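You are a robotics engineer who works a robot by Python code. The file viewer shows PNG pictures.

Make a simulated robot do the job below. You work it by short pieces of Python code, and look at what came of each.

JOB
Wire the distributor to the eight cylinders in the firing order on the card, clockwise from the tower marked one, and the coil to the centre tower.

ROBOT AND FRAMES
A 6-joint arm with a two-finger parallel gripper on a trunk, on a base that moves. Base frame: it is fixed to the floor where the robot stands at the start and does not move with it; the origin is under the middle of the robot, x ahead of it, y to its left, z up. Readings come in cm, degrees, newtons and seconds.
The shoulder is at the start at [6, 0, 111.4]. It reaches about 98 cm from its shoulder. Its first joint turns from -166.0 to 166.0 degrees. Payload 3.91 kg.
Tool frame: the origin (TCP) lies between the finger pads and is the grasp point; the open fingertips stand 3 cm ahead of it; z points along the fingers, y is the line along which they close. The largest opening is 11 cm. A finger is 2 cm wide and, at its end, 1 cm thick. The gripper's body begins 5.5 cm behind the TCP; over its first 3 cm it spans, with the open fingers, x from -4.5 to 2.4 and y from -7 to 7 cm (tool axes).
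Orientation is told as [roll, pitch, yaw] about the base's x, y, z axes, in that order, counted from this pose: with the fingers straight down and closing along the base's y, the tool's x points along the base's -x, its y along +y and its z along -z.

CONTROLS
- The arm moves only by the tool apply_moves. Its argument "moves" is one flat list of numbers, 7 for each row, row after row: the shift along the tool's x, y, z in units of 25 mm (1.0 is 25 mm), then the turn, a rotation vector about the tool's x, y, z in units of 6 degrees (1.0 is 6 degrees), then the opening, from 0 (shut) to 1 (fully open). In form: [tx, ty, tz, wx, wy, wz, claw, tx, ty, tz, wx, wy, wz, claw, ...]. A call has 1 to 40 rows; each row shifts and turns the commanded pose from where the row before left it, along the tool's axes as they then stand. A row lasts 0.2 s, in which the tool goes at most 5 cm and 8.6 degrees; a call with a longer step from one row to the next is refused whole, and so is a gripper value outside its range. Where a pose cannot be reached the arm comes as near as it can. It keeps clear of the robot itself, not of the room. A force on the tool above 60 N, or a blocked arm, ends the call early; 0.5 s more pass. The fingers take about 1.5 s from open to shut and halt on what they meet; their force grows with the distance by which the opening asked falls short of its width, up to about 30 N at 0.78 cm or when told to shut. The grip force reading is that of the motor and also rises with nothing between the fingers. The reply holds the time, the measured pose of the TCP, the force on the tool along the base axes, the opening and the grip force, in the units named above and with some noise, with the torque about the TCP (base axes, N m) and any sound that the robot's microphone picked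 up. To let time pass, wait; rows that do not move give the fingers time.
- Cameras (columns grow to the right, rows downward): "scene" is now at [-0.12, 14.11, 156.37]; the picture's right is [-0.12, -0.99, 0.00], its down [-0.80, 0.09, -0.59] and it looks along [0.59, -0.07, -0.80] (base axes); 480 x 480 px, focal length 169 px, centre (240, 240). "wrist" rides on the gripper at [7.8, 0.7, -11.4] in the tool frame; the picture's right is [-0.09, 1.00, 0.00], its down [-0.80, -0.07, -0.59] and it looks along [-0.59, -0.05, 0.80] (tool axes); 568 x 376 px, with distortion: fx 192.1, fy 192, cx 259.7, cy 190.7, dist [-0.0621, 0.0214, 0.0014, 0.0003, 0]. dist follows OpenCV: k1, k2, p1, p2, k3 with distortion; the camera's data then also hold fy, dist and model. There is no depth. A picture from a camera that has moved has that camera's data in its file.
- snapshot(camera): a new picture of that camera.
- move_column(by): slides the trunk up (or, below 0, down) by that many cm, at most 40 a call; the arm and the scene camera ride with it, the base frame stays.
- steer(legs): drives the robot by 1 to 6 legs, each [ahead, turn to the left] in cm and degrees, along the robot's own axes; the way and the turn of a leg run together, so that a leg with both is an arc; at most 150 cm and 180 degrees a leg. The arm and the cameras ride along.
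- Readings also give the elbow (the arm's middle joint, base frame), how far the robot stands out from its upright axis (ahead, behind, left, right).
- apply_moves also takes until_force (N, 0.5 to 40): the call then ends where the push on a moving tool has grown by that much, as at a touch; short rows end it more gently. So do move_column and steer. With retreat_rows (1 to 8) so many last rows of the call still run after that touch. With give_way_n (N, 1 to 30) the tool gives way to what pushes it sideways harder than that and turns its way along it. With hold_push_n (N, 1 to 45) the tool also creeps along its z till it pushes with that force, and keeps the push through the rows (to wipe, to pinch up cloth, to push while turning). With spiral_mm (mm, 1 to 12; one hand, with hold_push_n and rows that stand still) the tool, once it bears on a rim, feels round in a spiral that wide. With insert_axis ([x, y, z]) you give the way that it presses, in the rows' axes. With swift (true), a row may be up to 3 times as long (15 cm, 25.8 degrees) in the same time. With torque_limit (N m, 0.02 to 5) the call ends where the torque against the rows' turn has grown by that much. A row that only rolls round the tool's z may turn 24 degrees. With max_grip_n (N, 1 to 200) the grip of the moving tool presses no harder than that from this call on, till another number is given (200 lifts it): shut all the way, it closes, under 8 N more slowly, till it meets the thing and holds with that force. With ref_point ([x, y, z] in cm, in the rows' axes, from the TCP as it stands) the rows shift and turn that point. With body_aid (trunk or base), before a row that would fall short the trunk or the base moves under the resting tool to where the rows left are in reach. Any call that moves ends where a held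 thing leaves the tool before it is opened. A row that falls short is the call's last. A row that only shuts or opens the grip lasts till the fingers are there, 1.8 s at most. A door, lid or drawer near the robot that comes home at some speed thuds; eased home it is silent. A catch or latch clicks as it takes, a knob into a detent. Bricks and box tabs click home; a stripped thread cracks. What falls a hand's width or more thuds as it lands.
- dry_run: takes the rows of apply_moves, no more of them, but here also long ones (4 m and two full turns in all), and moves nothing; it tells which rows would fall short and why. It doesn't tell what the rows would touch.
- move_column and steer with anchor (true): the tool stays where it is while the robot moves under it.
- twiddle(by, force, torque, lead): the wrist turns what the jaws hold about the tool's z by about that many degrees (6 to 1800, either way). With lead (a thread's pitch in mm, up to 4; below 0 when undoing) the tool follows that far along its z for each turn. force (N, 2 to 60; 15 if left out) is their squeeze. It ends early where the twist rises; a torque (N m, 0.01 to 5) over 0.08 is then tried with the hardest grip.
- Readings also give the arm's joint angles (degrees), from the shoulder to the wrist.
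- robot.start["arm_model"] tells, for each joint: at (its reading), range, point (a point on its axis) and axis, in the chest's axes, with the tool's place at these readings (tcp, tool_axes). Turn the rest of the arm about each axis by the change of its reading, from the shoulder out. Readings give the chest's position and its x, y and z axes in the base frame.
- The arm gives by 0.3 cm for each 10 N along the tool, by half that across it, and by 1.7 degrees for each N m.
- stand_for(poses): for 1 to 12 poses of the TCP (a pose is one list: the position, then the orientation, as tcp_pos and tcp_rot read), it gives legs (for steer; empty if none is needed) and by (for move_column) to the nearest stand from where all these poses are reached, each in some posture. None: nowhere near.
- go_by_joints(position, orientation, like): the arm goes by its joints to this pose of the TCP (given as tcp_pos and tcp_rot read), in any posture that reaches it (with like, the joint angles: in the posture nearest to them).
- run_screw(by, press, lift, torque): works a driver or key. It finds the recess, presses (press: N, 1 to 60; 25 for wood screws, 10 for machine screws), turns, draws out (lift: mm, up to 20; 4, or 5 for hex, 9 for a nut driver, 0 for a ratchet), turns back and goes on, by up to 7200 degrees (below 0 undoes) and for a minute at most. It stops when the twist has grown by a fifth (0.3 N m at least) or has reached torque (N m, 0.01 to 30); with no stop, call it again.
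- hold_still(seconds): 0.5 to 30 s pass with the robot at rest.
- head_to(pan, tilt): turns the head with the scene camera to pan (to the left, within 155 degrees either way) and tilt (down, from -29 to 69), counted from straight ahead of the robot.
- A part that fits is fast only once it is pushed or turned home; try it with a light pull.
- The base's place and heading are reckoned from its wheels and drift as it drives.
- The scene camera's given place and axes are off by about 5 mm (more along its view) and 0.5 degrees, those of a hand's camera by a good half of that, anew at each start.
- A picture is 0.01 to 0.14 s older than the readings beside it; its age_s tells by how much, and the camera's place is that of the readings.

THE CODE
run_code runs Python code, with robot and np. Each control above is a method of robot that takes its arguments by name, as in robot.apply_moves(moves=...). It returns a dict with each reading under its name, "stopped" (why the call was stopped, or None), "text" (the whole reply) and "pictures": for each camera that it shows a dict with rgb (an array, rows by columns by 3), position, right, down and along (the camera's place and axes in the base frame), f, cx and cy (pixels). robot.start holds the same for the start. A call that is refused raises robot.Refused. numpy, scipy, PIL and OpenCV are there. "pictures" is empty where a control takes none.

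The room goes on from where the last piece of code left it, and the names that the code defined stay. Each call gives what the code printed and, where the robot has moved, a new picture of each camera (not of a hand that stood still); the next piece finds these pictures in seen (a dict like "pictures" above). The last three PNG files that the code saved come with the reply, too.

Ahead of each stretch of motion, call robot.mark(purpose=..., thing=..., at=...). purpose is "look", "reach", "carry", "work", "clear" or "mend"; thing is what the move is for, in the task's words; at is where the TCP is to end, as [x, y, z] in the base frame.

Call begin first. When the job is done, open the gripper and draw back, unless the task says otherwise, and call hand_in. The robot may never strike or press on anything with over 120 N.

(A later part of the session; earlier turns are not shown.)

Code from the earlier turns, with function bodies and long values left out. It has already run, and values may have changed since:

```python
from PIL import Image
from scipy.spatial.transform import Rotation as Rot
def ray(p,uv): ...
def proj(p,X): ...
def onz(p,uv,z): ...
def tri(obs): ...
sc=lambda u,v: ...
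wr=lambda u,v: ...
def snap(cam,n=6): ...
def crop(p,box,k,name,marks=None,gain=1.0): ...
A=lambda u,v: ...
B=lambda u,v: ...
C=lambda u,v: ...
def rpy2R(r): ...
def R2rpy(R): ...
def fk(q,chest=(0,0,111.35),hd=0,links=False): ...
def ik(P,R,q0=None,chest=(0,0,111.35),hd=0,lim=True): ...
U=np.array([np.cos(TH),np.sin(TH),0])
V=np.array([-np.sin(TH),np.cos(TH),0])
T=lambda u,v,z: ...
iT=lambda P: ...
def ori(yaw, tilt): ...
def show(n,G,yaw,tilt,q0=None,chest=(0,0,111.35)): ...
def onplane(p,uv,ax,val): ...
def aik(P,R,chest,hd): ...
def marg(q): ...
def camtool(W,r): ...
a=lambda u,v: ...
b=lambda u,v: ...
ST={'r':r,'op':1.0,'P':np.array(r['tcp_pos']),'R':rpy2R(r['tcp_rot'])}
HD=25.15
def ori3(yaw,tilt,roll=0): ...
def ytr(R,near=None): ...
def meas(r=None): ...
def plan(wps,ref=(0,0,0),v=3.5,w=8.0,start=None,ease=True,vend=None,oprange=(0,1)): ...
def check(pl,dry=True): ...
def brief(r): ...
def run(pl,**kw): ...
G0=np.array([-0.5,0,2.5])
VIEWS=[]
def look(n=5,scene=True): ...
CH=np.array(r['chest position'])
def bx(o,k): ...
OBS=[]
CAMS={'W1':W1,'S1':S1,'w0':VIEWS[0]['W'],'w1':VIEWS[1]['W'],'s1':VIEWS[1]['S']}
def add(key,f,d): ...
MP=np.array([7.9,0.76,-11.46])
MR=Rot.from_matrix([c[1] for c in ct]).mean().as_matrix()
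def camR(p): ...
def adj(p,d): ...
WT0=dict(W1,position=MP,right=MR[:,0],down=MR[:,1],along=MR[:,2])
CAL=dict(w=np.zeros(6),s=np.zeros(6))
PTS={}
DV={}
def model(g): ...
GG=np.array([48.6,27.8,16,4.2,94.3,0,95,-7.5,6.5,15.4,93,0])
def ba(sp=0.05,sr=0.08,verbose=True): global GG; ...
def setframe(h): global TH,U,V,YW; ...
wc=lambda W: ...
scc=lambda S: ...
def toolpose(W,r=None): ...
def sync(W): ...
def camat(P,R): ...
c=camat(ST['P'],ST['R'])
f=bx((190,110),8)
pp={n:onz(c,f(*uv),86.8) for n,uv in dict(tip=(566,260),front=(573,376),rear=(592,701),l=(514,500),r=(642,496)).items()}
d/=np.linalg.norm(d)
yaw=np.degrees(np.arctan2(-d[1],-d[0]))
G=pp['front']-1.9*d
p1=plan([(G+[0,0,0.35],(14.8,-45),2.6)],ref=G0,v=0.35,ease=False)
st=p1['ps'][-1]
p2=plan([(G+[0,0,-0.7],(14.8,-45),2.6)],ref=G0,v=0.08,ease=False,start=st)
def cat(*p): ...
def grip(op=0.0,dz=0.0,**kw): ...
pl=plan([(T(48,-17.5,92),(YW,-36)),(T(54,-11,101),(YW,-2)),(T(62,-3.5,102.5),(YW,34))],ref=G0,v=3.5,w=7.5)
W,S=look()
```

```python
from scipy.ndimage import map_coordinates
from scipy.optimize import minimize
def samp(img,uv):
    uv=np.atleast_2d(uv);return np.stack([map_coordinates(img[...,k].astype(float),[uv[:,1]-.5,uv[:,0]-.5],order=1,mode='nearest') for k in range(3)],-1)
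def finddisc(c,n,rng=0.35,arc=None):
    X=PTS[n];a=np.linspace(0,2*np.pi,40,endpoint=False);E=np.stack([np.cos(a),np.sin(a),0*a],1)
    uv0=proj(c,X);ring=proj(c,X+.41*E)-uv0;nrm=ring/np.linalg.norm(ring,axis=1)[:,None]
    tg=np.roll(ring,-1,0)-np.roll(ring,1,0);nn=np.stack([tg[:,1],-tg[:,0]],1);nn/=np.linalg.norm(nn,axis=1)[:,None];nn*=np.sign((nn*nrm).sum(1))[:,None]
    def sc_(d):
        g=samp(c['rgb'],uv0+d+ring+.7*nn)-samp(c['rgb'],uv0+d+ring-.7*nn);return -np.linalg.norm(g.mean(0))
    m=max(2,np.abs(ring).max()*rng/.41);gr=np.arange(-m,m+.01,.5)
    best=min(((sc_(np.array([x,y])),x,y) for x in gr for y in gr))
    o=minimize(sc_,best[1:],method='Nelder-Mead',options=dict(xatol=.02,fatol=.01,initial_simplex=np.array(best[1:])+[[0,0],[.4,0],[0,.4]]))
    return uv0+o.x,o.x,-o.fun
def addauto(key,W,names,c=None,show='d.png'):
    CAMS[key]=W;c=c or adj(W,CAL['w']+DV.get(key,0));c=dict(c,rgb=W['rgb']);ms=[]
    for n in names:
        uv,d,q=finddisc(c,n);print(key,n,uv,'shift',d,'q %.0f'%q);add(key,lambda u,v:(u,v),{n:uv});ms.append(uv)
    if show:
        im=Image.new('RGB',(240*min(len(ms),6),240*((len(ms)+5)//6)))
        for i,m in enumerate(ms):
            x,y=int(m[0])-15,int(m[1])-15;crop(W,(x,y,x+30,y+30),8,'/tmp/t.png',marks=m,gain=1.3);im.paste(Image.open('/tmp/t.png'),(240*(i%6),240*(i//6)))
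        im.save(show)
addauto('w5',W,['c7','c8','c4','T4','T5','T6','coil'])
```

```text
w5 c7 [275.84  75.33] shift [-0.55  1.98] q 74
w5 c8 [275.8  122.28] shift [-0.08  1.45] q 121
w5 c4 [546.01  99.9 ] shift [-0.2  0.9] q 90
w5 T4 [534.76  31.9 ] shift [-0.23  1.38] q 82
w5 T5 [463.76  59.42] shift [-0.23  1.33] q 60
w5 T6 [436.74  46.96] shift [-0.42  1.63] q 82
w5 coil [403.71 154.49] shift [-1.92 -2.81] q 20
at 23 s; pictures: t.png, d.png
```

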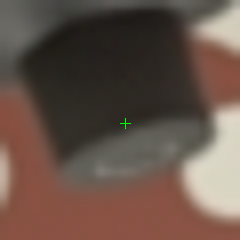

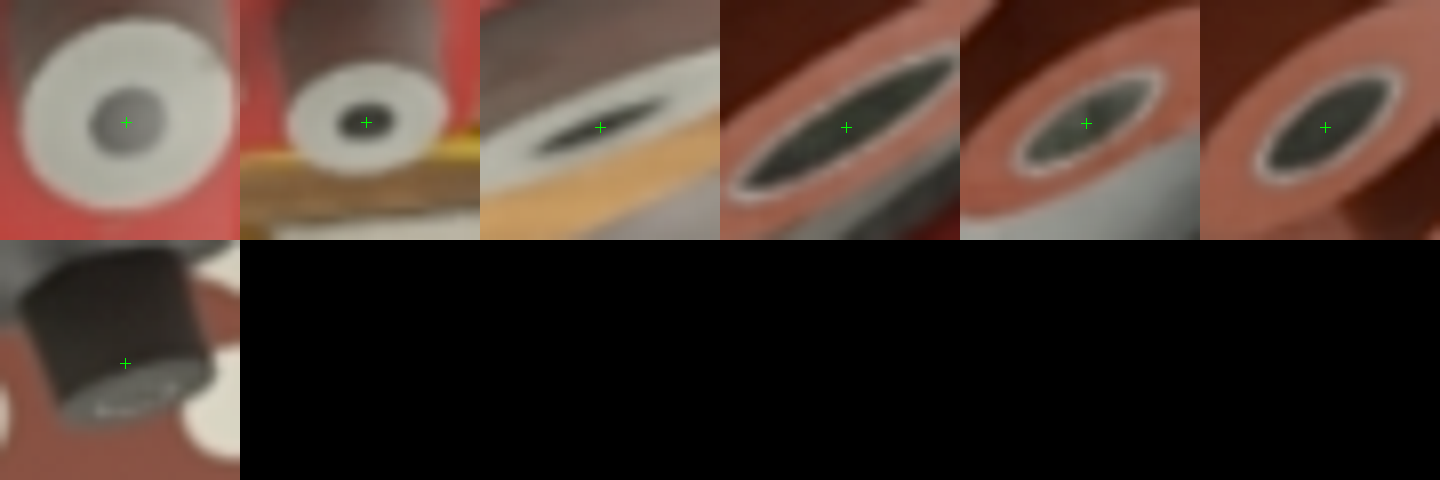

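```python
add('w5',lambda u,v:(u,v),dict(coil=(405.4,158.5)))
OBS[:]=[o for o in OBS if not(o[1]=='L1f')];PTS.pop('L1f')
ba()
for n in['c8','c5','T4','T5','TC','coil']:print(n,iT(PTS[n]))
ZP=86.72
def inhand(tipuv,Pg,Rg,zp=None):
    # plug axis at the grasp: level, at height zp; returns pin tip and direction in the tool frame
    zp=ZP if zp is None else zp
    c=camat(Pg,Rg);X=onz(c,tipuv,zp);d=Rg[:,2].copy();d[2]=0;d/=np.linalg.norm(d)
    return Rg.T@(X-Pg),Rg.T@d
Pg,Rg=toolpose(VIEWS[4]['W'],VIEWS[4]['r']);Pg=(Pg+toolpose(VIEWS[3]['W'],VIEWS[3]['r'])[0])/2
TIP,DIR=inhand(bx((190,110),8)(565,200),Pg,Rg);print(TIP,DIR)
robot.mark(purpose='carry',thing='first ignition lead to cylinder 8',at=(PTS['c8']-ori3(YW,45)@TIP).tolist())
pl=plan([(PTS['c8']+[0,0,2.5]-.4*U,(YW,44)),(PTS['c8']+[0,0,0.6],(YW,45.1))],ref=TIP,v=2.5,w=6);check(pl)
r=run(pl);W,S=look();sync(W)
print('tip',ST['P']+ST['R']@TIP-PTS['c8'])
c=camat(ST['P'],ST['R'])
crop(W,(220,100,310,200),10,'a.png',gain=1.3,marks=proj(c,[PTS['c8'],ST['P']+ST['R']@TIP,ST['P']+ST['R']@(TIP-3.3*DIR)]))
crop(S,(120,110,360,270),6,'b.png',gain=1.2)
```

```text
S1 rms 0.14 max 0.44 coil [ 0.   -0.    0.    0.01  0.    0.  ]
W1 rms 0.18 max 0.34 T5 [ 0.01  0.    0.   -0.    0.04 -0.01]
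s1 rms 0.13 max 0.38 T3 [ 0.    0.   -0.   -0.    0.01  0.01]
w0 rms 0.12 max 0.33 T7 [ 0.   -0.01 -0.01  0.    0.03 -0.04]
w1 rms 0.06 max 0.11 bR [-0.02  0.01 -0.01 -0.01 -0.01  0.  ]
w5 rms 0.08 max 0.17 c7 [ 0.01 -0.03  0.    0.04 -0.04  0.03]
fing [ 0.24 -0.35  0.14  0.14 -0.02  0.01 -0.31 -0.01 -0.16  0.62  0.05 -0.13] [-0.04 -0.2   0.06]
w [-0.35 -0.06  0.07  0.05  0.21 -0.19] +- [0.03 0.06 0.06 0.09 0.09 0.08]
s [ 0.44 -0.13 -0.07  0.15  0.39  0.54]
G [49.4  26.75 14.61  4.38 94.98  0.05 95.77 -7.57  6.37 15.25 93.96  0.04] 
+- [0.06 0.09 0.1  0.02 0.08 0.15 0.09 0.03 0.02 0.05 0.07 0.05]
bR [42.78  1.6  87.31] [41.8  -9.24 87.31]
coil [62.61 30.19 98.96] [68.2  13.43 98.96]
c8 [66.11 -1.78 93.96]
c5 [46.99 -1.78 93.96]
T4 [57.64 16.53 94.98]
T5 [58.93 13.43 94.98]
TC [54.55 13.43 95.77]
coil [68.2  13.43 98.96]
[2.   0.01 4.87] [0.71 0.   0.71]
5 rows; q min [-20.   2. 107. -49.  29.  46.] max [-19.   7. 113. -27.  41.  68.] maxstep [1. 2. 2. 8. 5. 8.]
every row is in reach
t 24.7 tcp [62.31 14.42 99.44] uvz [63.93 -1.75 99.44] ytr [14.7 45.1  0. ] F [0.9, 0.0, -0.8] Tq [0.01, 0.05, 0.04] op 1.29 grip 30.4 stop None
   ["joints allow a turn about the tool's z of: [100.0, -240.0]"]
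   err [-0.14 -0.    0.03] [-0.   0.   0.1] q [-20.3, 6.6, 0.0, 113.0, -49.2, 28.6, 68.2]
view 6
tip [-0.01 -0.04  0.7 ]
at 25 s; pictures: scene, wrist, a.png, b.png
```

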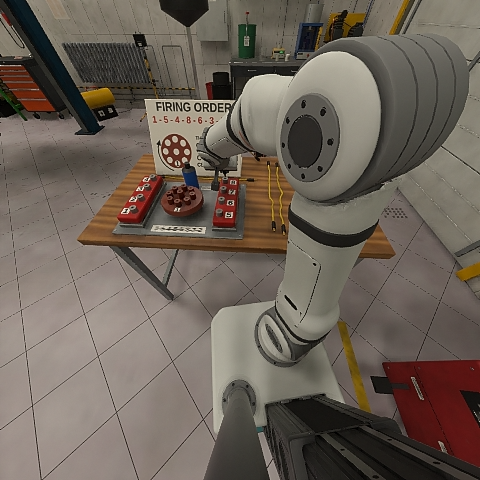

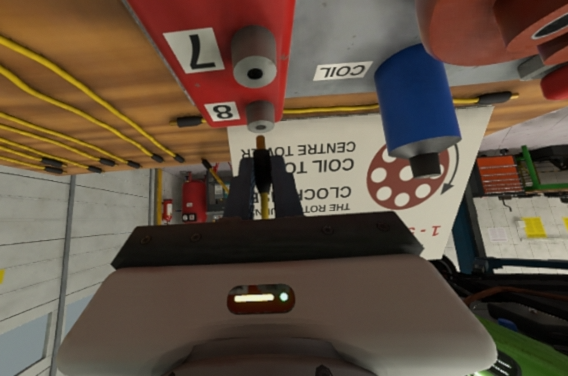

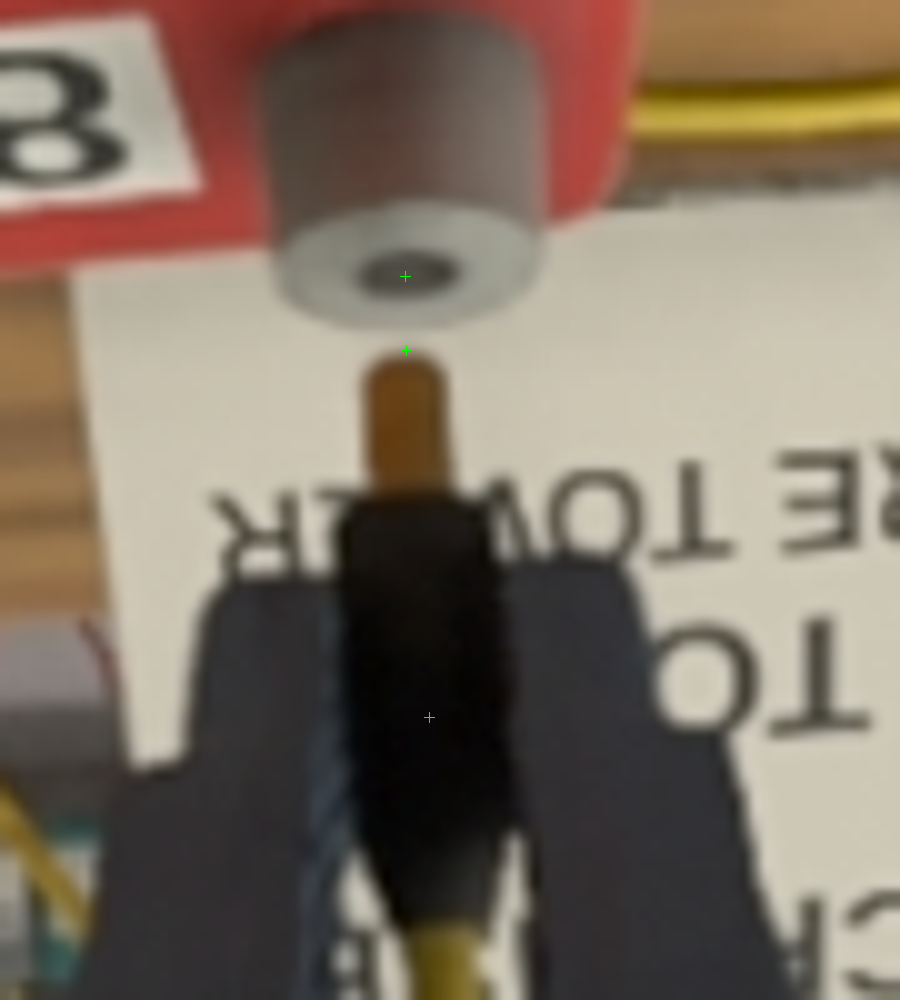

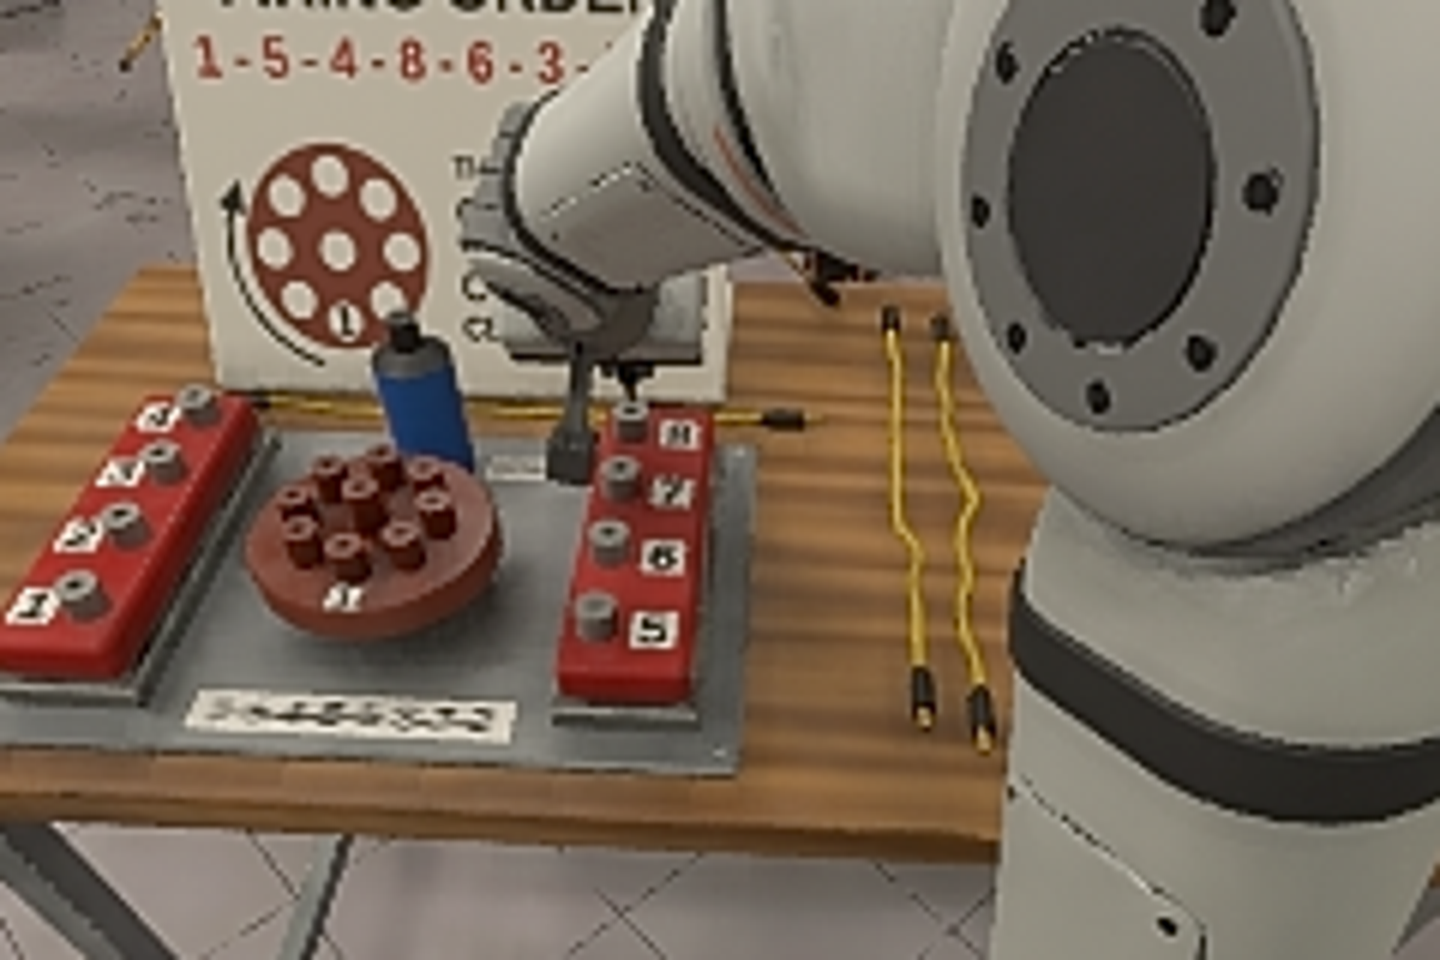

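```python
addauto('w6',W,['c7','c8'],show=None)
def push(dz,dxy=(0,0,0),v=0.15,**kw):
    a=ytr(ST['R'],ST['yaw']);P=ST['P']+np.array(dxy,float)
    p1=plan([(P+[0,0,-0.3],a)],v=0.3,ease=False)
    p2=plan([(P+[0,0,-dz],a)],v=v,ease=False,start=p1['ps'][-1])
    return run(cat(p1,p2),**kw)
robot.mark(purpose='work',thing='press the plug into cylinder 8',at=(ST['P']+[0,0,-2.1]).tolist())
r=push(2.3,0.03*V,until_force=10)
W,S=look();sync(W)
print('tip',iT(ST['P']+ST['R']@TIP-PTS['c8']))
c=camat(ST['P'],ST['R'])
crop(W,(220,100,310,200),10,'a.png',gain=1.3,marks=proj(c,[PTS['c8'],ST['P']+ST['R']@TIP,ST['P']+ST['R']@(TIP-3.3*DIR)]))
```

```text
w6 c7 [255.18  74.12] shift [-0.54  2.39] q 92
w6 c8 [260.91 127.6 ] shift [-0.37  1.41] q 75
t 28.6 tcp [62.45 14.38 97.68] uvz [64.06 -1.83 97.68] ytr [14.8 45.6  0.2] F [-1.7, -0.9, -0.5] Tq [-0.01, 0.13, 0.0] op 1.29 grip 30.1 stop stopped in row 16: the force on the tool changed by as much as was asked; the commanded pose now lies on the row's line, as far along as the tool got
   ["joints allow a turn about the tool's z of: [100.0, -240.0]", "stopped in row 16: the force on the tool changed by as much as was asked; the commanded pose now lies on the row's line, as far along as the tool got"]
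   err [0. 0. 0.] [0. 0. 0.] q [-20.3, 7.7, 0.0, 114.7, -54.0, 26.5, 73.7]
view 7
tip [ 0.11  0.02 -1.07]
at 29 s; pictures: scene, wrist, a.png
```

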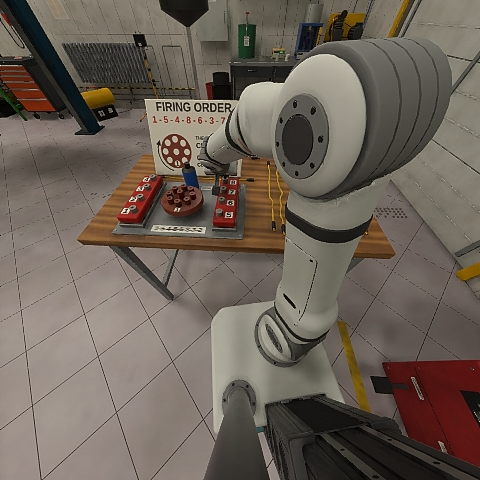

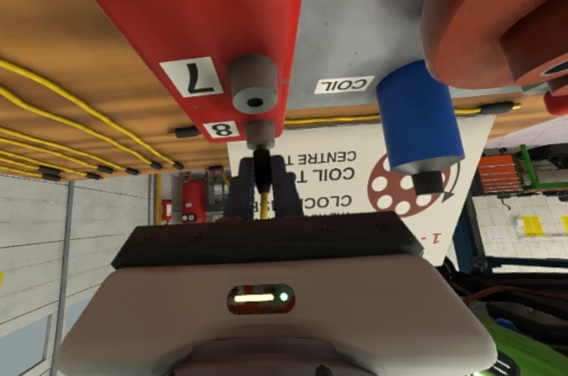

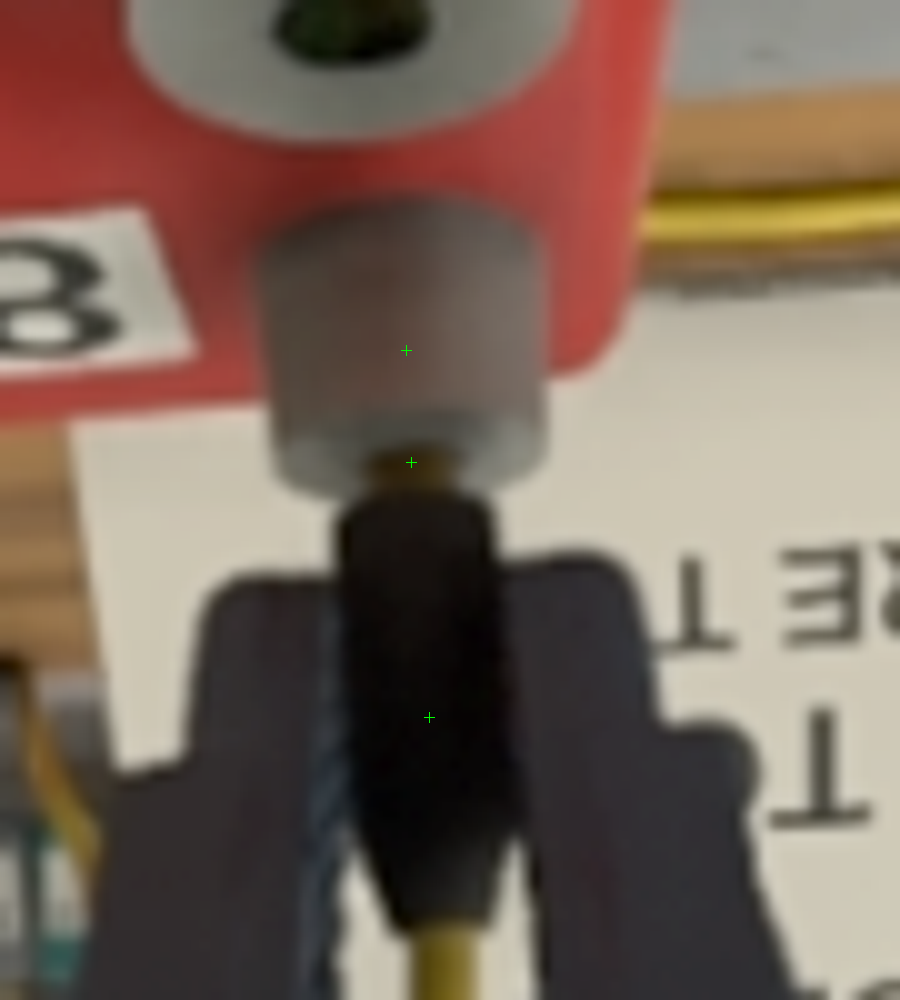

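```python
a=ytr(ST['R'],ST['yaw'])
pl=plan([(ST['P']+[0,0,-1.2],a)],v=0.12,ease=False)
r=run(pl,until_force=22)
W,S=look(scene=False);sync(W)
print('tip',iT(ST['P']+ST['R']@TIP-PTS['c8']))
c=camat(ST['P'],ST['R'])
crop(W,(220,100,310,200),10,'a.png',gain=1.6,marks=proj(c,[PTS['c8'],ST['P']+ST['R']@TIP,ST['P']+ST['R']@(TIP-3.3*DIR)]))
print(r['text'])
```

```text
t 30.9 tcp [62.41 14.53 97.12] uvz [64.06 -1.67 97.12] ytr [14.5 46.   0.2] F [0.9, 2.0, 13.5] Tq [0.12, -0.24, 0.01] op 1.29 grip 30.3 stop None
   ["joints allow a turn about the tool's z of: [90.0, -250.0]", 'heard: snap']
   err [-0.12  0.09  0.6 ] [ 0.18 -0.42 -0.27] q [-20.6, 8.2, 0.0, 115.5, -57.4, 26.0, 77.4]
view 8
tip [ 0.12  0.08 -1.56]
t: 30.9
tcp_pos: [62.41, 14.53, 97.12]
tcp_rot: [0.3, -46.0, 14.3]
ft_force: [0.9, 2.0, 13.5]
wrist_torque: [0.12, -0.24, 0.01]
opening: 1.29
grip_force: 30.3
joint angles: [-20.6, 8.2, 0.0, 115.5, -57.4, 26.0, 77.4]
elbow: [25.25, -12.67, 128.55]
joints allow a turn about the tool's z of: [90.0, -250.0]
trunk travel left (down, up): [-32.1, 28.9]
robot x, y, heading: [13.39, -22.2, 25.4]
stands out: [63.1, 26.0, 26.3, 26.3]
chest position: [13.17, -22.13, 89.62]
chest axes: [[0.9051, 0.4252, 0.0009], [-0.4252, 0.9051, 0.0], [-0.0008, -0.0004, 1.0]]
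head pan, tilt: [-6.8, 53.5]
heard: snap
at 31 s; pictures: scene, wrist, a.png
```

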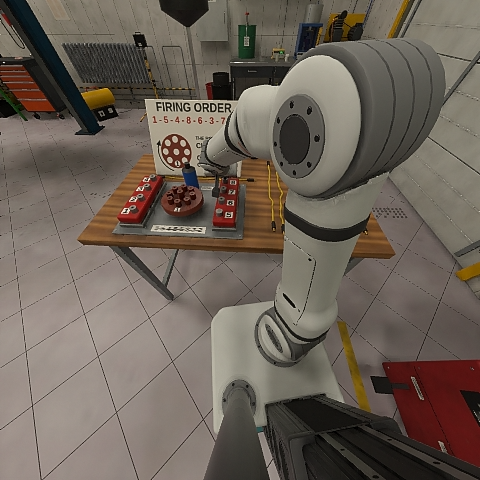

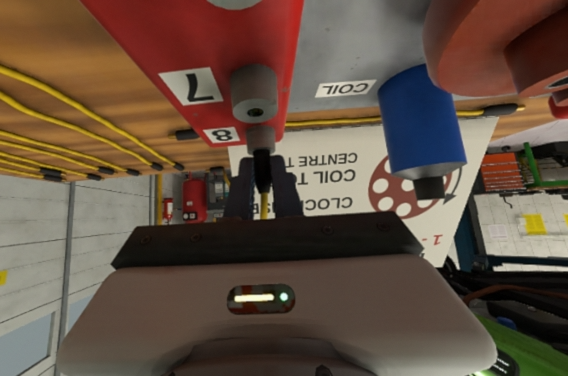

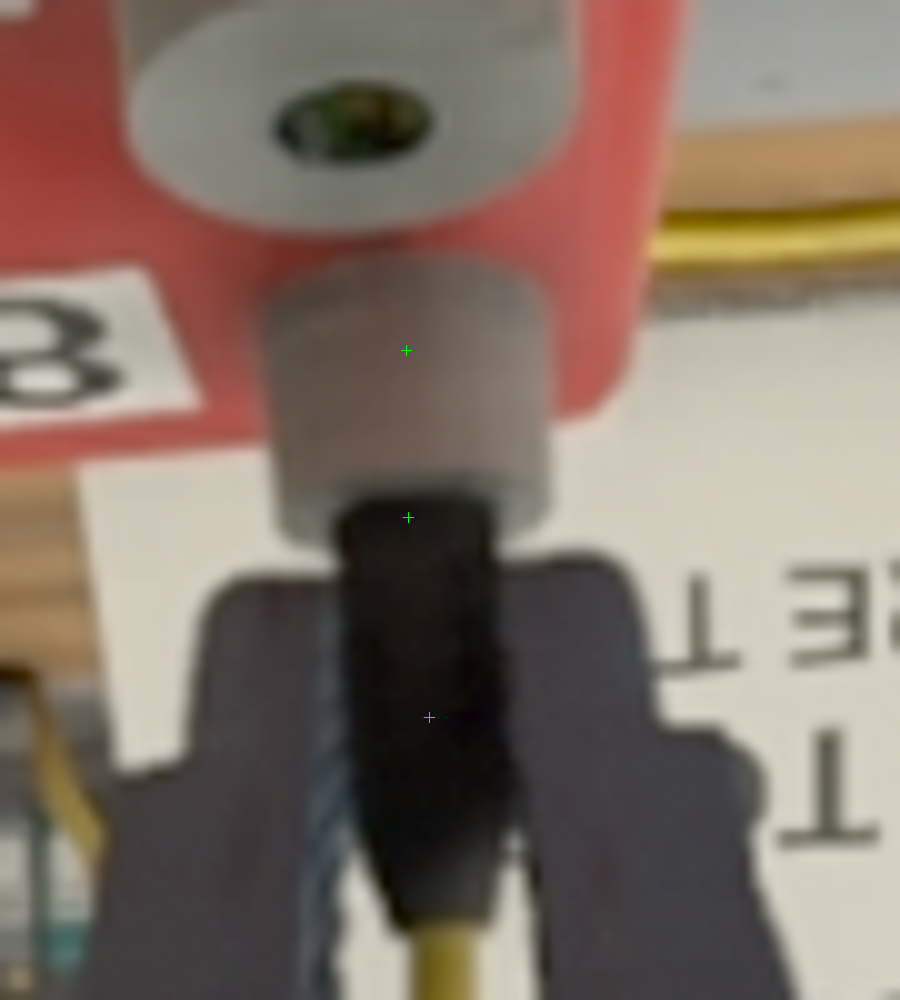

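```python
robot.mark(purpose='clear',thing='plug in cylinder 8',at=T(56,-12,110).tolist())
a=np.array([YW,45,0]);Pm,Rm=ST['P'].copy(),ST['R'].copy()
# commanded pose lies 0.6 below the measured one: ease the push while opening
rows=np.array([np.r_[Rm.T@np.array([0,0,0.5])/2.5,0,0,0,0],np.r_[0,0,0,0,0,0,2.5/11]])
r=run(dict(rows=rows,ps=[(Pm,Rm)]*2,yaw=YW));ST['P'],ST['R']=meas(r)
g=ST['P']+ST['R']@G0
pl=plan([(g-3.5*ST['R'][:,2],(YW,45),2.6),(T(57,-8,105),(YW-8,38),3.0),(T(58,-19,112),(YW-35,22),3.0)],ref=G0,v=3.5);check(pl)
r=run(pl);W,S=look();sync(W)
crop(S,(120,110,360,270),6,'b.png',gain=1.2)
crop(W,(0,0,568,376),2,'c.png',gain=1.2)
```

```text
t 31.9 tcp [62.39 14.54 96.95] uvz [64.04 -1.66 96.95] ytr [14.6 45.5  0. ] F [-0.1, -0.3, 0.7] Tq [-0.01, -0.04, 0.02] op 2.53 grip 0.1 stop None
   ["joints allow a turn about the tool's z of: [90.0, -250.0]"]
   err [-0.09  0.06 -0.26] [-0.4   0.46  0.04] q [-20.5, 8.3, 0.0, 115.2, -55.9, 26.3, 76.0]
10 rows; q min [-23.  -9.  93. -54.  28.  51.] max [ -4.   6. 117. -17.  75.  74.] maxstep [4. 4. 6. 6. 8. 6.]
every row is in reach
t 34.4 tcp [ 59.72  -3.33 114.22] uvz [ 56.95 -18.28 114.22] ytr [-20.4  21.8  -0.2] F [0.2, 0.2, -0.2] Tq [0.0, 0.0, 0.0] op 2.94 grip 0.0 stop None
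   ["joints allow a turn about the tool's z of: [120.0, -220.0]"]
   err [ 0.12 -0.05  0.09] [-0.1   0.25  0.03] q [-3.8, -2.7, 0.0, 93.2, -17.1, 75.6, 51.6]
view 9
at 34 s; pictures: scene, wrist, b.png, c.png
```

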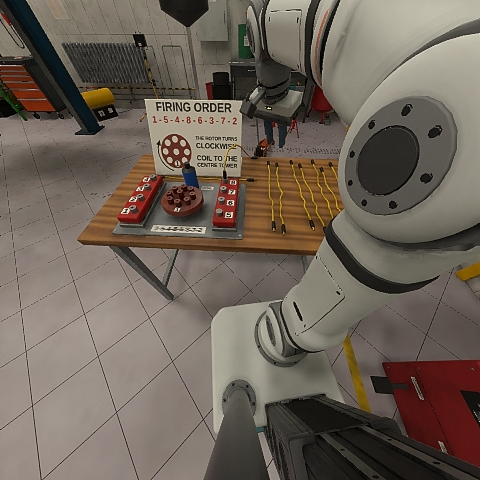

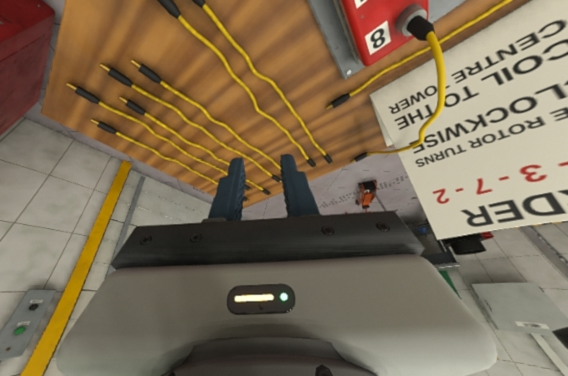

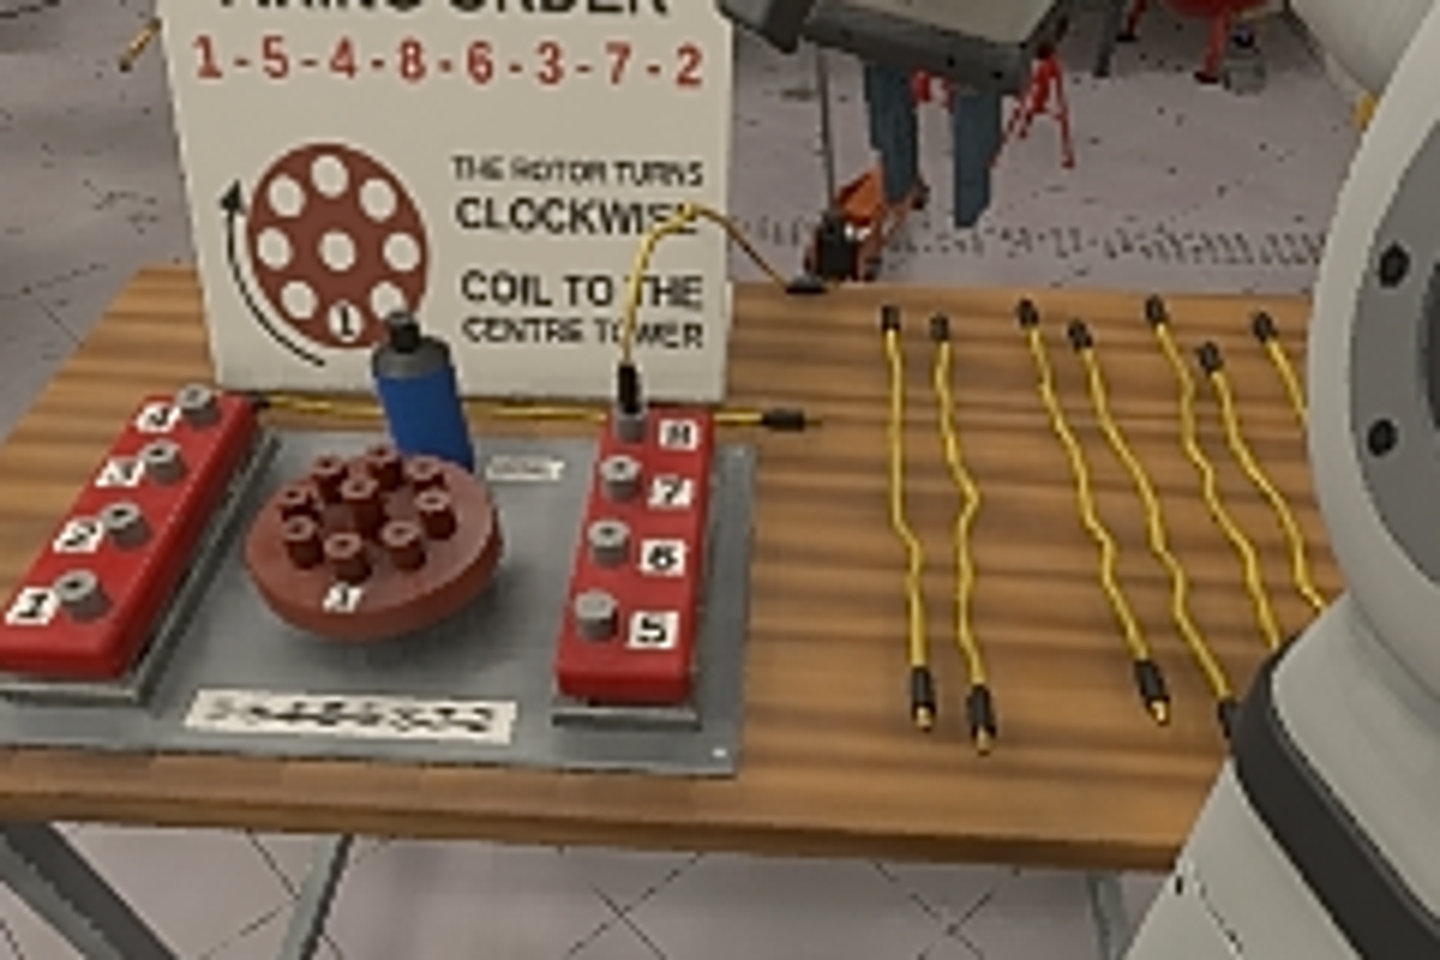

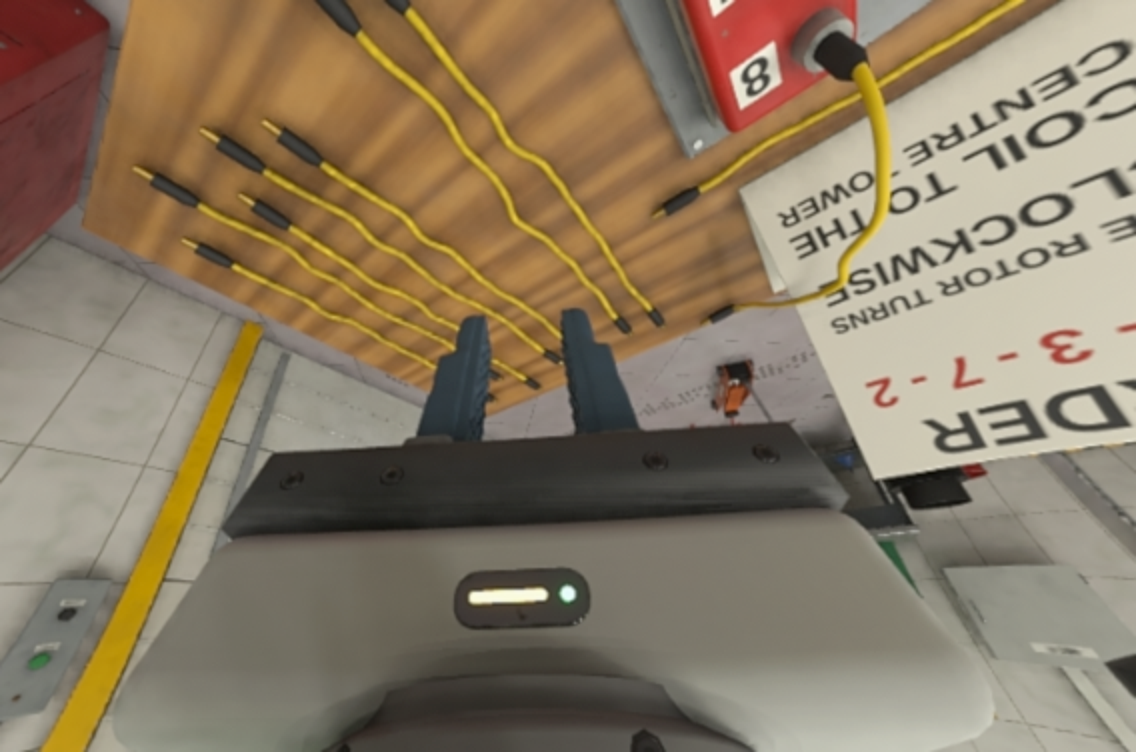

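```python
crop(W,(335,120,450,190),12,'a.png',gain=1.3)
crop(S,(215,135,275,185),20,'b.png',gain=1.3)
```

```text
at 34 s; pictures: a.png, b.png
```

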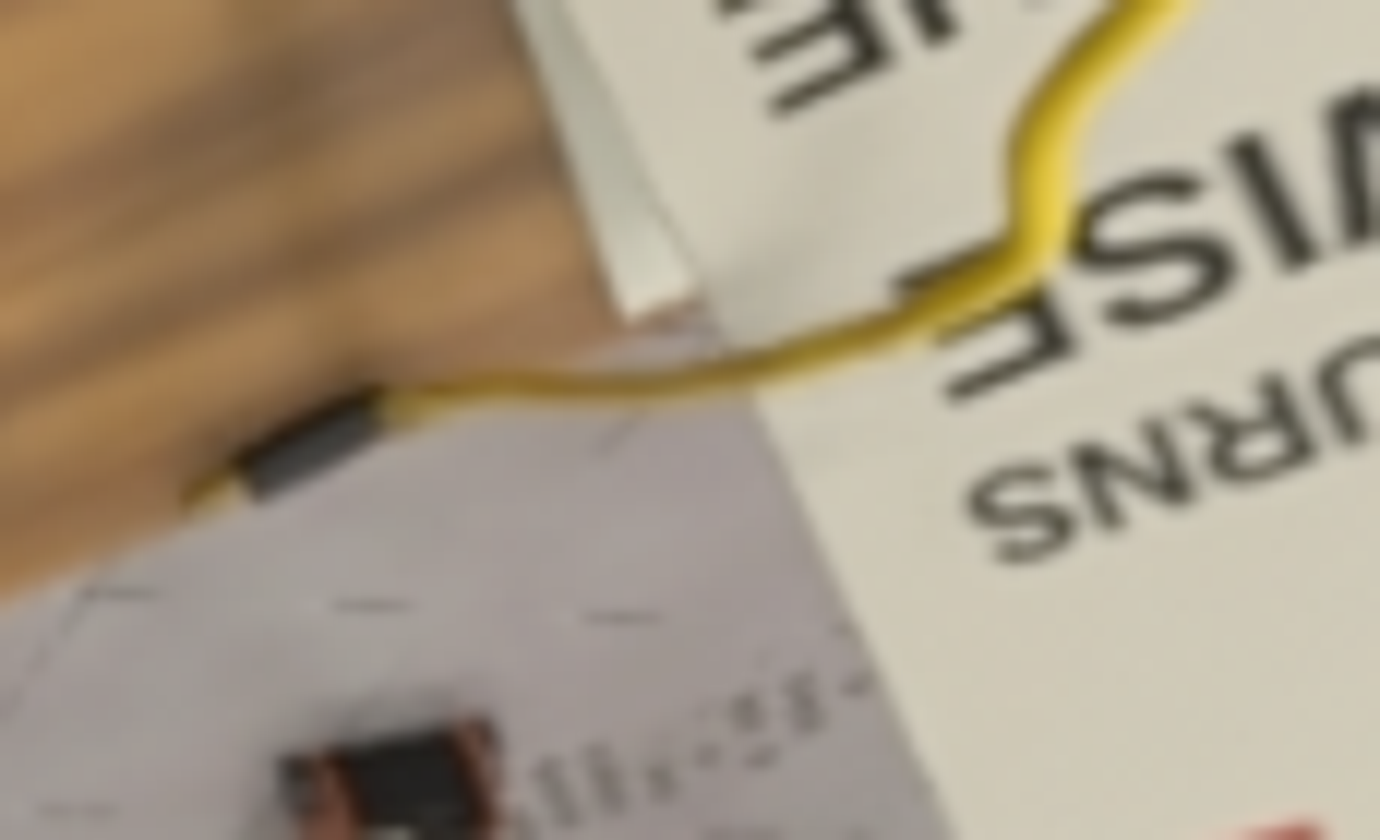

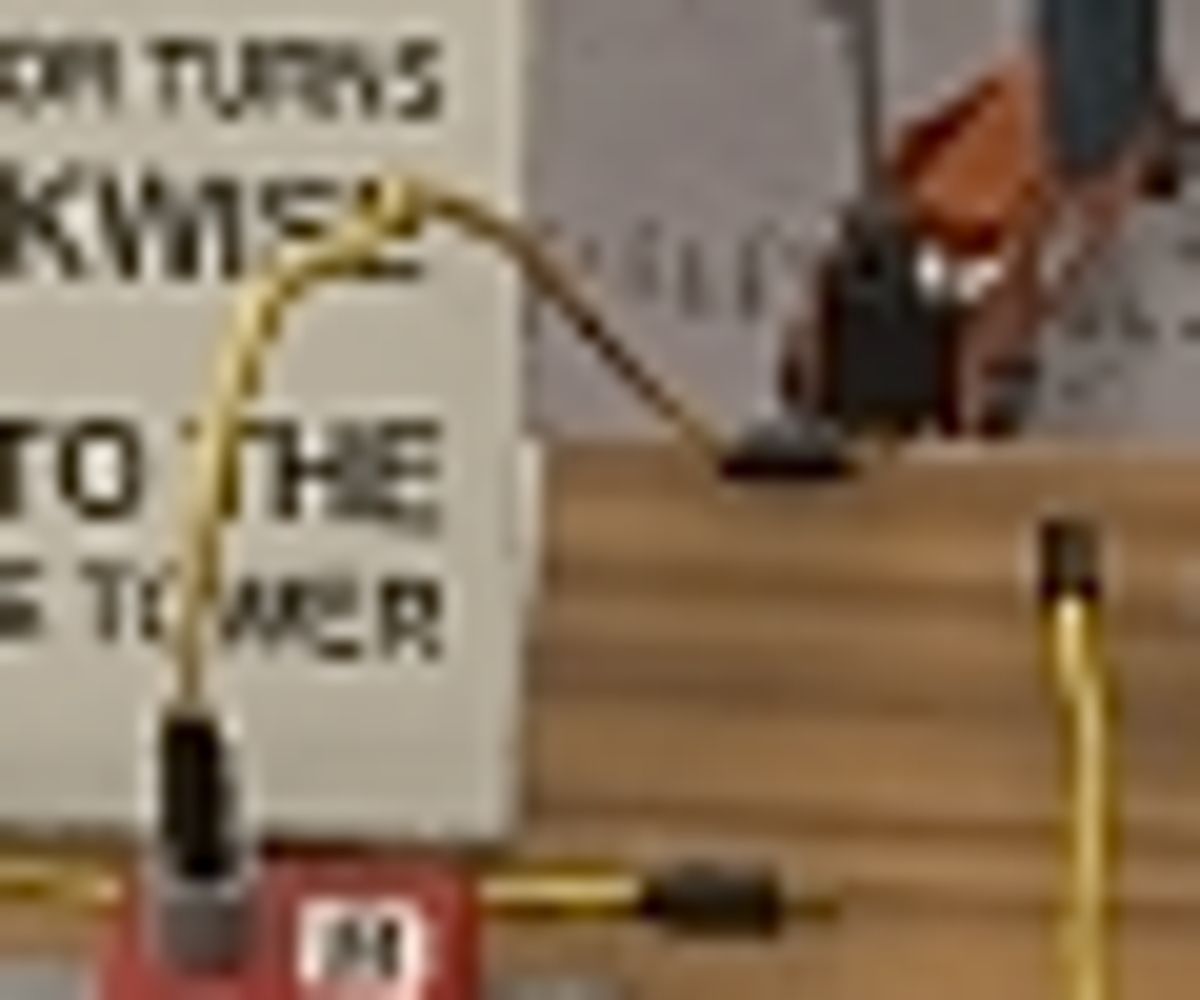

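```python
cw,cs=wc(W),scc(S);fa=bx((335,120),12);fb=bx((215,135),20)
for n,a,b in[('rear',(385,405),(722,462)),('front',(245,478),(848,452)),('tip',(180,510),(895,440)),('kink',(1040,260),(400,195)),('cardfoot',(628,318),(540,442))]:
    X,e=tri([(cw,fa(*a)),(cs,fb(*b))]);print(n,iT(X),e,iT(onz(cw,fa(*a),ZP)),iT(onz(cs,fb(*b),ZP)))
g=bx((0,0),2);h=bx((120,110),6)
print('card BR',iT(tri([(cw,g(741,188)),(cs,h(725,402))])[0]),iT(onz(cw,g(741,188),86)))
cs1=scc(VIEWS[1]['S']);k=bx((100,90),5)
print('card TR',iT(tri([(cw,g(874,479)),(cs1,k(715,52))])[0]))
cw5=wc(VIEWS[5]['W']);m=bx((100,60),3)
print('card BR/BL',iT(onz(cw5,m(432,231),86)),iT(onz(cw5,m(1079,186),86)))
for n,uv in dict(Rtip=(297,222),Rfront=(315,219),Rrear=(374,215),Ltip=(1121,160),Lfront=(1100,162),Lrear=(1034,168)).items(): print('L9',n,iT(onz(cw5,m(*uv),ZP)))
print('plate BR',iT(onz(cw5,m(364,173),87)),'bank BR',iT(tri([(cw5,m(417,202)),(cw,g(731,130))])[0]))
print('table back',iT(onz(cs,fb(600,440),86)),iT(onz(cs,fb(1150,450),86)))
# the arch: match points of the scene trace to the wrist trace
def curve3(c1,pts1,c2,pts2):
    pts2=np.array(pts2,float);t=np.linspace(0,len(pts2)-1,200);q=np.stack([np.interp(t,range(len(pts2)),pts2[:,i]) for i in(0,1)],1)
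    out=[]
    for p in pts1:
        rs=[tri([(c1,p),(c2,x)]) for x in q];i=int(np.argmin([r_[1][0] for r_ in rs]));out.append(rs[i][0])
    return np.array(out)
print(iT(curve3(cs,[fb(*x) for x in[(190,710),(200,560),(225,400),(270,300),(400,195),(500,235),(600,335),(700,440)]],cw,[g(*x) for x in[(860,70),(878,110),(884,170),(877,220),(848,255),(842,283),(800,300),(770,305),(735,307)]])))
```

```text
rear [ 96.64 -12.41  86.8 ] [0.03, 0.03] [ 96.75 -12.44  86.72] [ 96.79 -12.39  86.72]
front [ 96.66 -15.76  87.15] [0.06, 0.06] [ 97.25 -15.75  86.72] [ 97.52 -15.87  86.72]
tip [ 95.06 -17.02  88.37] [0.05, 0.05] [ 97.42 -17.35  86.72] [ 98.25 -17.18  86.72]
kink [ 77.47  -5.15 102.24] [0.11, 0.11] [101.33   0.11  86.72] [112.07  -2.37  86.72]
cardfoot [96.73 -7.41 87.16] [0.06, 0.06] [97.33 -7.42 86.72] [97.6  -7.32 86.72]
card BR [78.4  -7.47 86.85] [79.19 -7.17 86.  ]
card TR [ 94.74  -7.48 112.37]
card BR/BL [79.6  -7.43 86.  ] [79.76 35.6  86.  ]
L9 Rtip [ 76.42 -15.51  86.72]
L9 Rfront [ 76.3  -14.31  86.72]
L9 Rrear [ 76.45 -10.61  86.72]
L9 Ltip [76.51 34.79 86.72]
L9 Lfront [76.54 33.62 86.72]
L9 Lrear [76.62 29.82 86.72]
plate BR [ 72.37 -10.18  87.  ] bank BR [68.98 -6.98 91.72]
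table back [99.2  -8.95 86.  ] [ 99.49 -24.42  86.  ]
[[ 65.92  -1.83  97.54]
 [ 67.02  -2.09 100.01]
 [ 73.34  -1.9   99.93]
 [ 72.02  -3.14 102.55]
 [ 57.25  -6.93 111.19]
 [ 81.49  -7.06  99.6 ]
 [ 88.61  -9.15  94.05]
 [ 95.1  -11.71  88.18]]
at 34 s; pictures: none, as the robot has not moved
```

```python
ct_=adj(WT0,CAL['w'])
for n,uv in[('rail front L',(136,227)),('rail front R',(396,211))]: print(n,onplane(ct_,uv,2,-5.5))
for n,uv in[('rail back L',(111,265)),('rail back R',(424,250)),('body L',(57,355)),('body R',(497,348)),('body fl',(115,270))]: print(n,onplane(ct_,uv,0,2.4))
def boxpts(x,y,z,st=0.7):
    g=np.stack(np.meshgrid(*[np.linspace(a,b,max(2,int(np.ceil((b-a)/st))+1)) for a,b in(x,y,z)],indexing='ij'),-1)
    m=np.zeros(g.shape[:3],bool);m[[0,-1]]=m[:,[0,-1]]=m[:,:,[0,-1]]=True
    return g[m]
def handpts(op):
    h=op/2;d={}
    d['tip']=np.concatenate([boxpts((-1,1),yy,(0.1,2.9),.5) for yy in((h,h+1),(-h-1,-h))])
    d['finger']=np.concatenate([boxpts((-1,1),yy,(-5.5,0.1),.5) for yy in((h,h+1.5),(-h-1.5,-h))])
    d['body']=boxpts((-4.5,2.4),(-5.9,5.9),(-11.5,-5.5))
    a=np.linspace(0,2*np.pi,24,endpoint=False)
    d['wrist']=np.concatenate([np.stack([4.5*np.cos(a),4.5*np.sin(a),0*a+z],1) for z in np.arange(-26,-11,1.5)])
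    d['cam']=np.concatenate([boxpts((6.8,10.3),(-1,2.4),(-14.2,-10.5)),boxpts((3,8),(0,1.4),(-15,-13))])
    return d
ZT=86.0
def sdbox(q,lo,hi):
    d=np.maximum(np.array(lo)-q,q-np.array(hi));return np.linalg.norm(np.maximum(d,0),axis=1)+np.minimum(d.max(1),0)
def sdcyl(q,c,r,z0,z1):
    d=np.stack([np.hypot(q[:,0]-c[0],q[:,1]-c[1])-r,np.maximum(z0-q[:,2],q[:,2]-z1)],1);return np.linalg.norm(np.maximum(d,0),axis=1)+np.minimum(d.max(1),0)
DONE=['c8']
def env(X):
    q=iT(X);o={'table':q[:,2]-ZT}
    nf=np.array([-26.4,0,15.5])/np.hypot(26.4,15.5)
    d=np.stack([(q-[79.1,0,86])@nf,q[:,0]-98,q[:,2]-112.6,-7.5-q[:,1],q[:,1]-35.7],1)
    o['card']=np.linalg.norm(np.maximum(d,0),axis=1)+np.minimum(d.max(1),0)
    o['plate']=sdbox(q,(40.5,-10.4,80),(72.6,37.3,87.2))
    o['bankR']=sdbox(q,(43.3,-7.6,80),(69.8,0.5,92));o['bankL']=sdbox(q,(43.3,26.4,80),(69.8,34.5,92))
    tc=iT(PTS['TC']);co=iT(PTS['coil'])
    o['cap']=sdcyl(q,tc,7.8,80,92.7);o['coilbody']=sdcyl(q,co,2.6,80,97)
    for n in list(model(GG))+['coil']:
        p=iT(PTS[n]);o[n]=sdcyl(q,p,1.2 if n[0]=='c' and n!='coil' else 1.0,88,p[2])
        if n in DONE: o['plug '+n]=sdcyl(q,p,.7,p[2],p[2]+3.6);o['lead '+n]=sdcyl(q,p,.3,p[2]+3.6,p[2]+6.5)
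    return o
def clear(P,R,op,top=4):
    out=[]
    for k,p in handpts(op).items():
        for n,d in env(P+p@R.T).items(): out.append((round(float(d.min()),2),k,n))
    return sorted(out)[:top]
def clearpath(pl,top=5):
    best={}
    for i,((P,R),row) in enumerate(zip(pl['ps'],pl['rows'])):
        for d,k,n in clear(P,R,max(row[6]*11,1.3),8):
            if (k,n) not in best or d<best[k,n][0]: best[k,n]=(d,k,n,i)
    print('clear',sorted(best.values())[:top])
Gp=T(94.8,-11.6,88.4)
for h,t,ro in[(10,30,-30),(15,35,-20),(15,40,-15),(20,40,-15),(5,35,-25),(0,35,-25)]:
    R=ori3(YW+h-180,-t,ro);P=Gp-R@np.array([0,0,2.2]);print(h,t,ro,aik(P,R,CH,HD),clear(P,R,3.0,3))
for h in(10,15,25):
    R=ori3(YW+h-180,-45,0);P=T(90,-17,86.7)-R@G0;print(h,aik(P,R,CH,HD),clear(P,R,2.6,3))
```

```text
rail front L [ 2.06 -5.7  -5.5 ]
rail front R [ 2.08  5.73 -5.5 ]
rail back L [ 2.4  -5.32 -7.65]
rail back R [ 2.4   5.31 -7.68]
body L [  2.4   -5.08 -10.09]
body R [  2.4    5.1  -10.13]
body fl [ 2.4  -5.04 -7.85]
10 30 -30 [ 10.25  56.03  45.    37.93  56.25 163.3 ] [(0.19, 'tip', 'table'), (1.51, 'tip', 'card'), (2.04, 'finger', 'table')]
15 35 -20 [  8.52  52.56  51.03  32.46  48.47 157.59] [(0.47, 'tip', 'table'), (1.51, 'tip', 'card'), (1.92, 'body', 'card')]
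15 40 -15 [  7.31  48.88  59.12  31.92  37.93 154.24] [(0.61, 'tip', 'table'), (1.26, 'body', 'card'), (1.48, 'tip', 'card')]
20 40 -15 [  8.24  50.23  56.55  34.98  42.08 147.94] [(0.61, 'tip', 'table'), (1.44, 'tip', 'card'), (1.62, 'body', 'card')]
5 35 -25 [  8.03  50.01  56.88  34.06  41.43 165.98] [(0.3, 'tip', 'table'), (1.05, 'body', 'card'), (1.4, 'tip', 'card')]
0 35 -25 [  7.08  48.71  59.34  30.78  37.41 172.54] [(0.3, 'tip', 'table'), (0.33, 'body', 'card'), (1.35, 'tip', 'card')]
10 [  6.95  38.02  82.35  17.17  15.47 158.88] [(0.06, 'tip', 'table'), (2.04, 'finger', 'table'), (3.53, 'body', 'table')]
15 [  8.22  38.33  81.78  30.28  17.91 141.91] [(0.06, 'tip', 'table'), (2.04, 'finger', 'table'), (3.53, 'body', 'table')]
25 [ 10.64  39.58  79.49  44.34  25.4  120.24] [(0.06, 'tip', 'table'), (2.04, 'finger', 'table'), (3.53, 'body', 'table')]
at 34 s; pictures: none, as the robot has not moved
```

```python
for h,t,ro in[(5,25,-15),(0,25,-20),(-10,25,-25),(-20,25,-30),(10,25,-15),(10,28,-15)]:
    R=ori3(YW+h-180,-t,ro);P=Gp-R@np.array([0,0,2.2]);print(h,t,ro,aik(P,R,CH,HD),clear(P,R,3.4,4))
robot.mark(purpose='reach',thing='free plug of the lead from cylinder 8',at=T(94,-12.3,90.3).tolist())
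pl=plan([(T(74,-22,109),(YW-105,-8,-4),3.4),(T(91.5,-13.8,96.5),(YW+10-180,-30,-16),3.4)],ref=(0,0,2.2),v=4,w=8.2);check(pl);clearpath(pl)
```

```text
5 25 -15 [  5.92  57.44  37.84  15.9   60.01 178.01] [(0.37, 'body', 'card'), (0.68, 'tip', 'table'), (1.28, 'tip', 'card'), (1.56, 'finger', 'card')]
0 25 -20 [   6.6    55.78   41.93   19.65   56.42 -178.74] [(0.29, 'body', 'card'), (0.48, 'tip', 'table'), (1.2, 'tip', 'card'), (1.6, 'finger', 'card')]
-10 25 -25 [   6.41   52.49   49.33   20.94   48.62 -170.01] [(-0.33, 'body', 'card'), (0.3, 'tip', 'table'), (1.14, 'tip', 'card'), (1.55, 'finger', 'card')]
-20 25 -30 [   5.89   49.49   56.37   21.48   40.03 -160.85] [(-0.82, 'body', 'card'), (0.13, 'tip', 'table'), (1.2, 'tip', 'card'), (1.58, 'finger', 'card')]
10 25 -15 [  6.56  59.17  34.44  18.1   63.25 172.46] [(0.68, 'tip', 'table'), (0.71, 'body', 'card'), (1.27, 'tip', 'card'), (1.65, 'finger', 'card')]
10 28 -15 [  6.54  55.79  41.86  19.36  56.45 170.73] [(0.65, 'tip', 'table'), (0.77, 'body', 'card'), (1.28, 'tip', 'card'), (1.67, 'finger', 'card')]
20 rows; q min [ -3.  -0.  37. -16.  58.  54.] max [ 14.  45.  90.  22. 104. 169.] maxstep [2. 5. 6. 3. 8. 7.]
every row is in reach
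clear [(3.42, 'body', 'card', 19), (3.5, 'tip', 'card', 19), (3.93, 'finger', 'card', 19), (8.69, 'tip', 'table', 19), (9.29, 'cam', 'card', 19)]
at 34 s; pictures: scene, wrist
```

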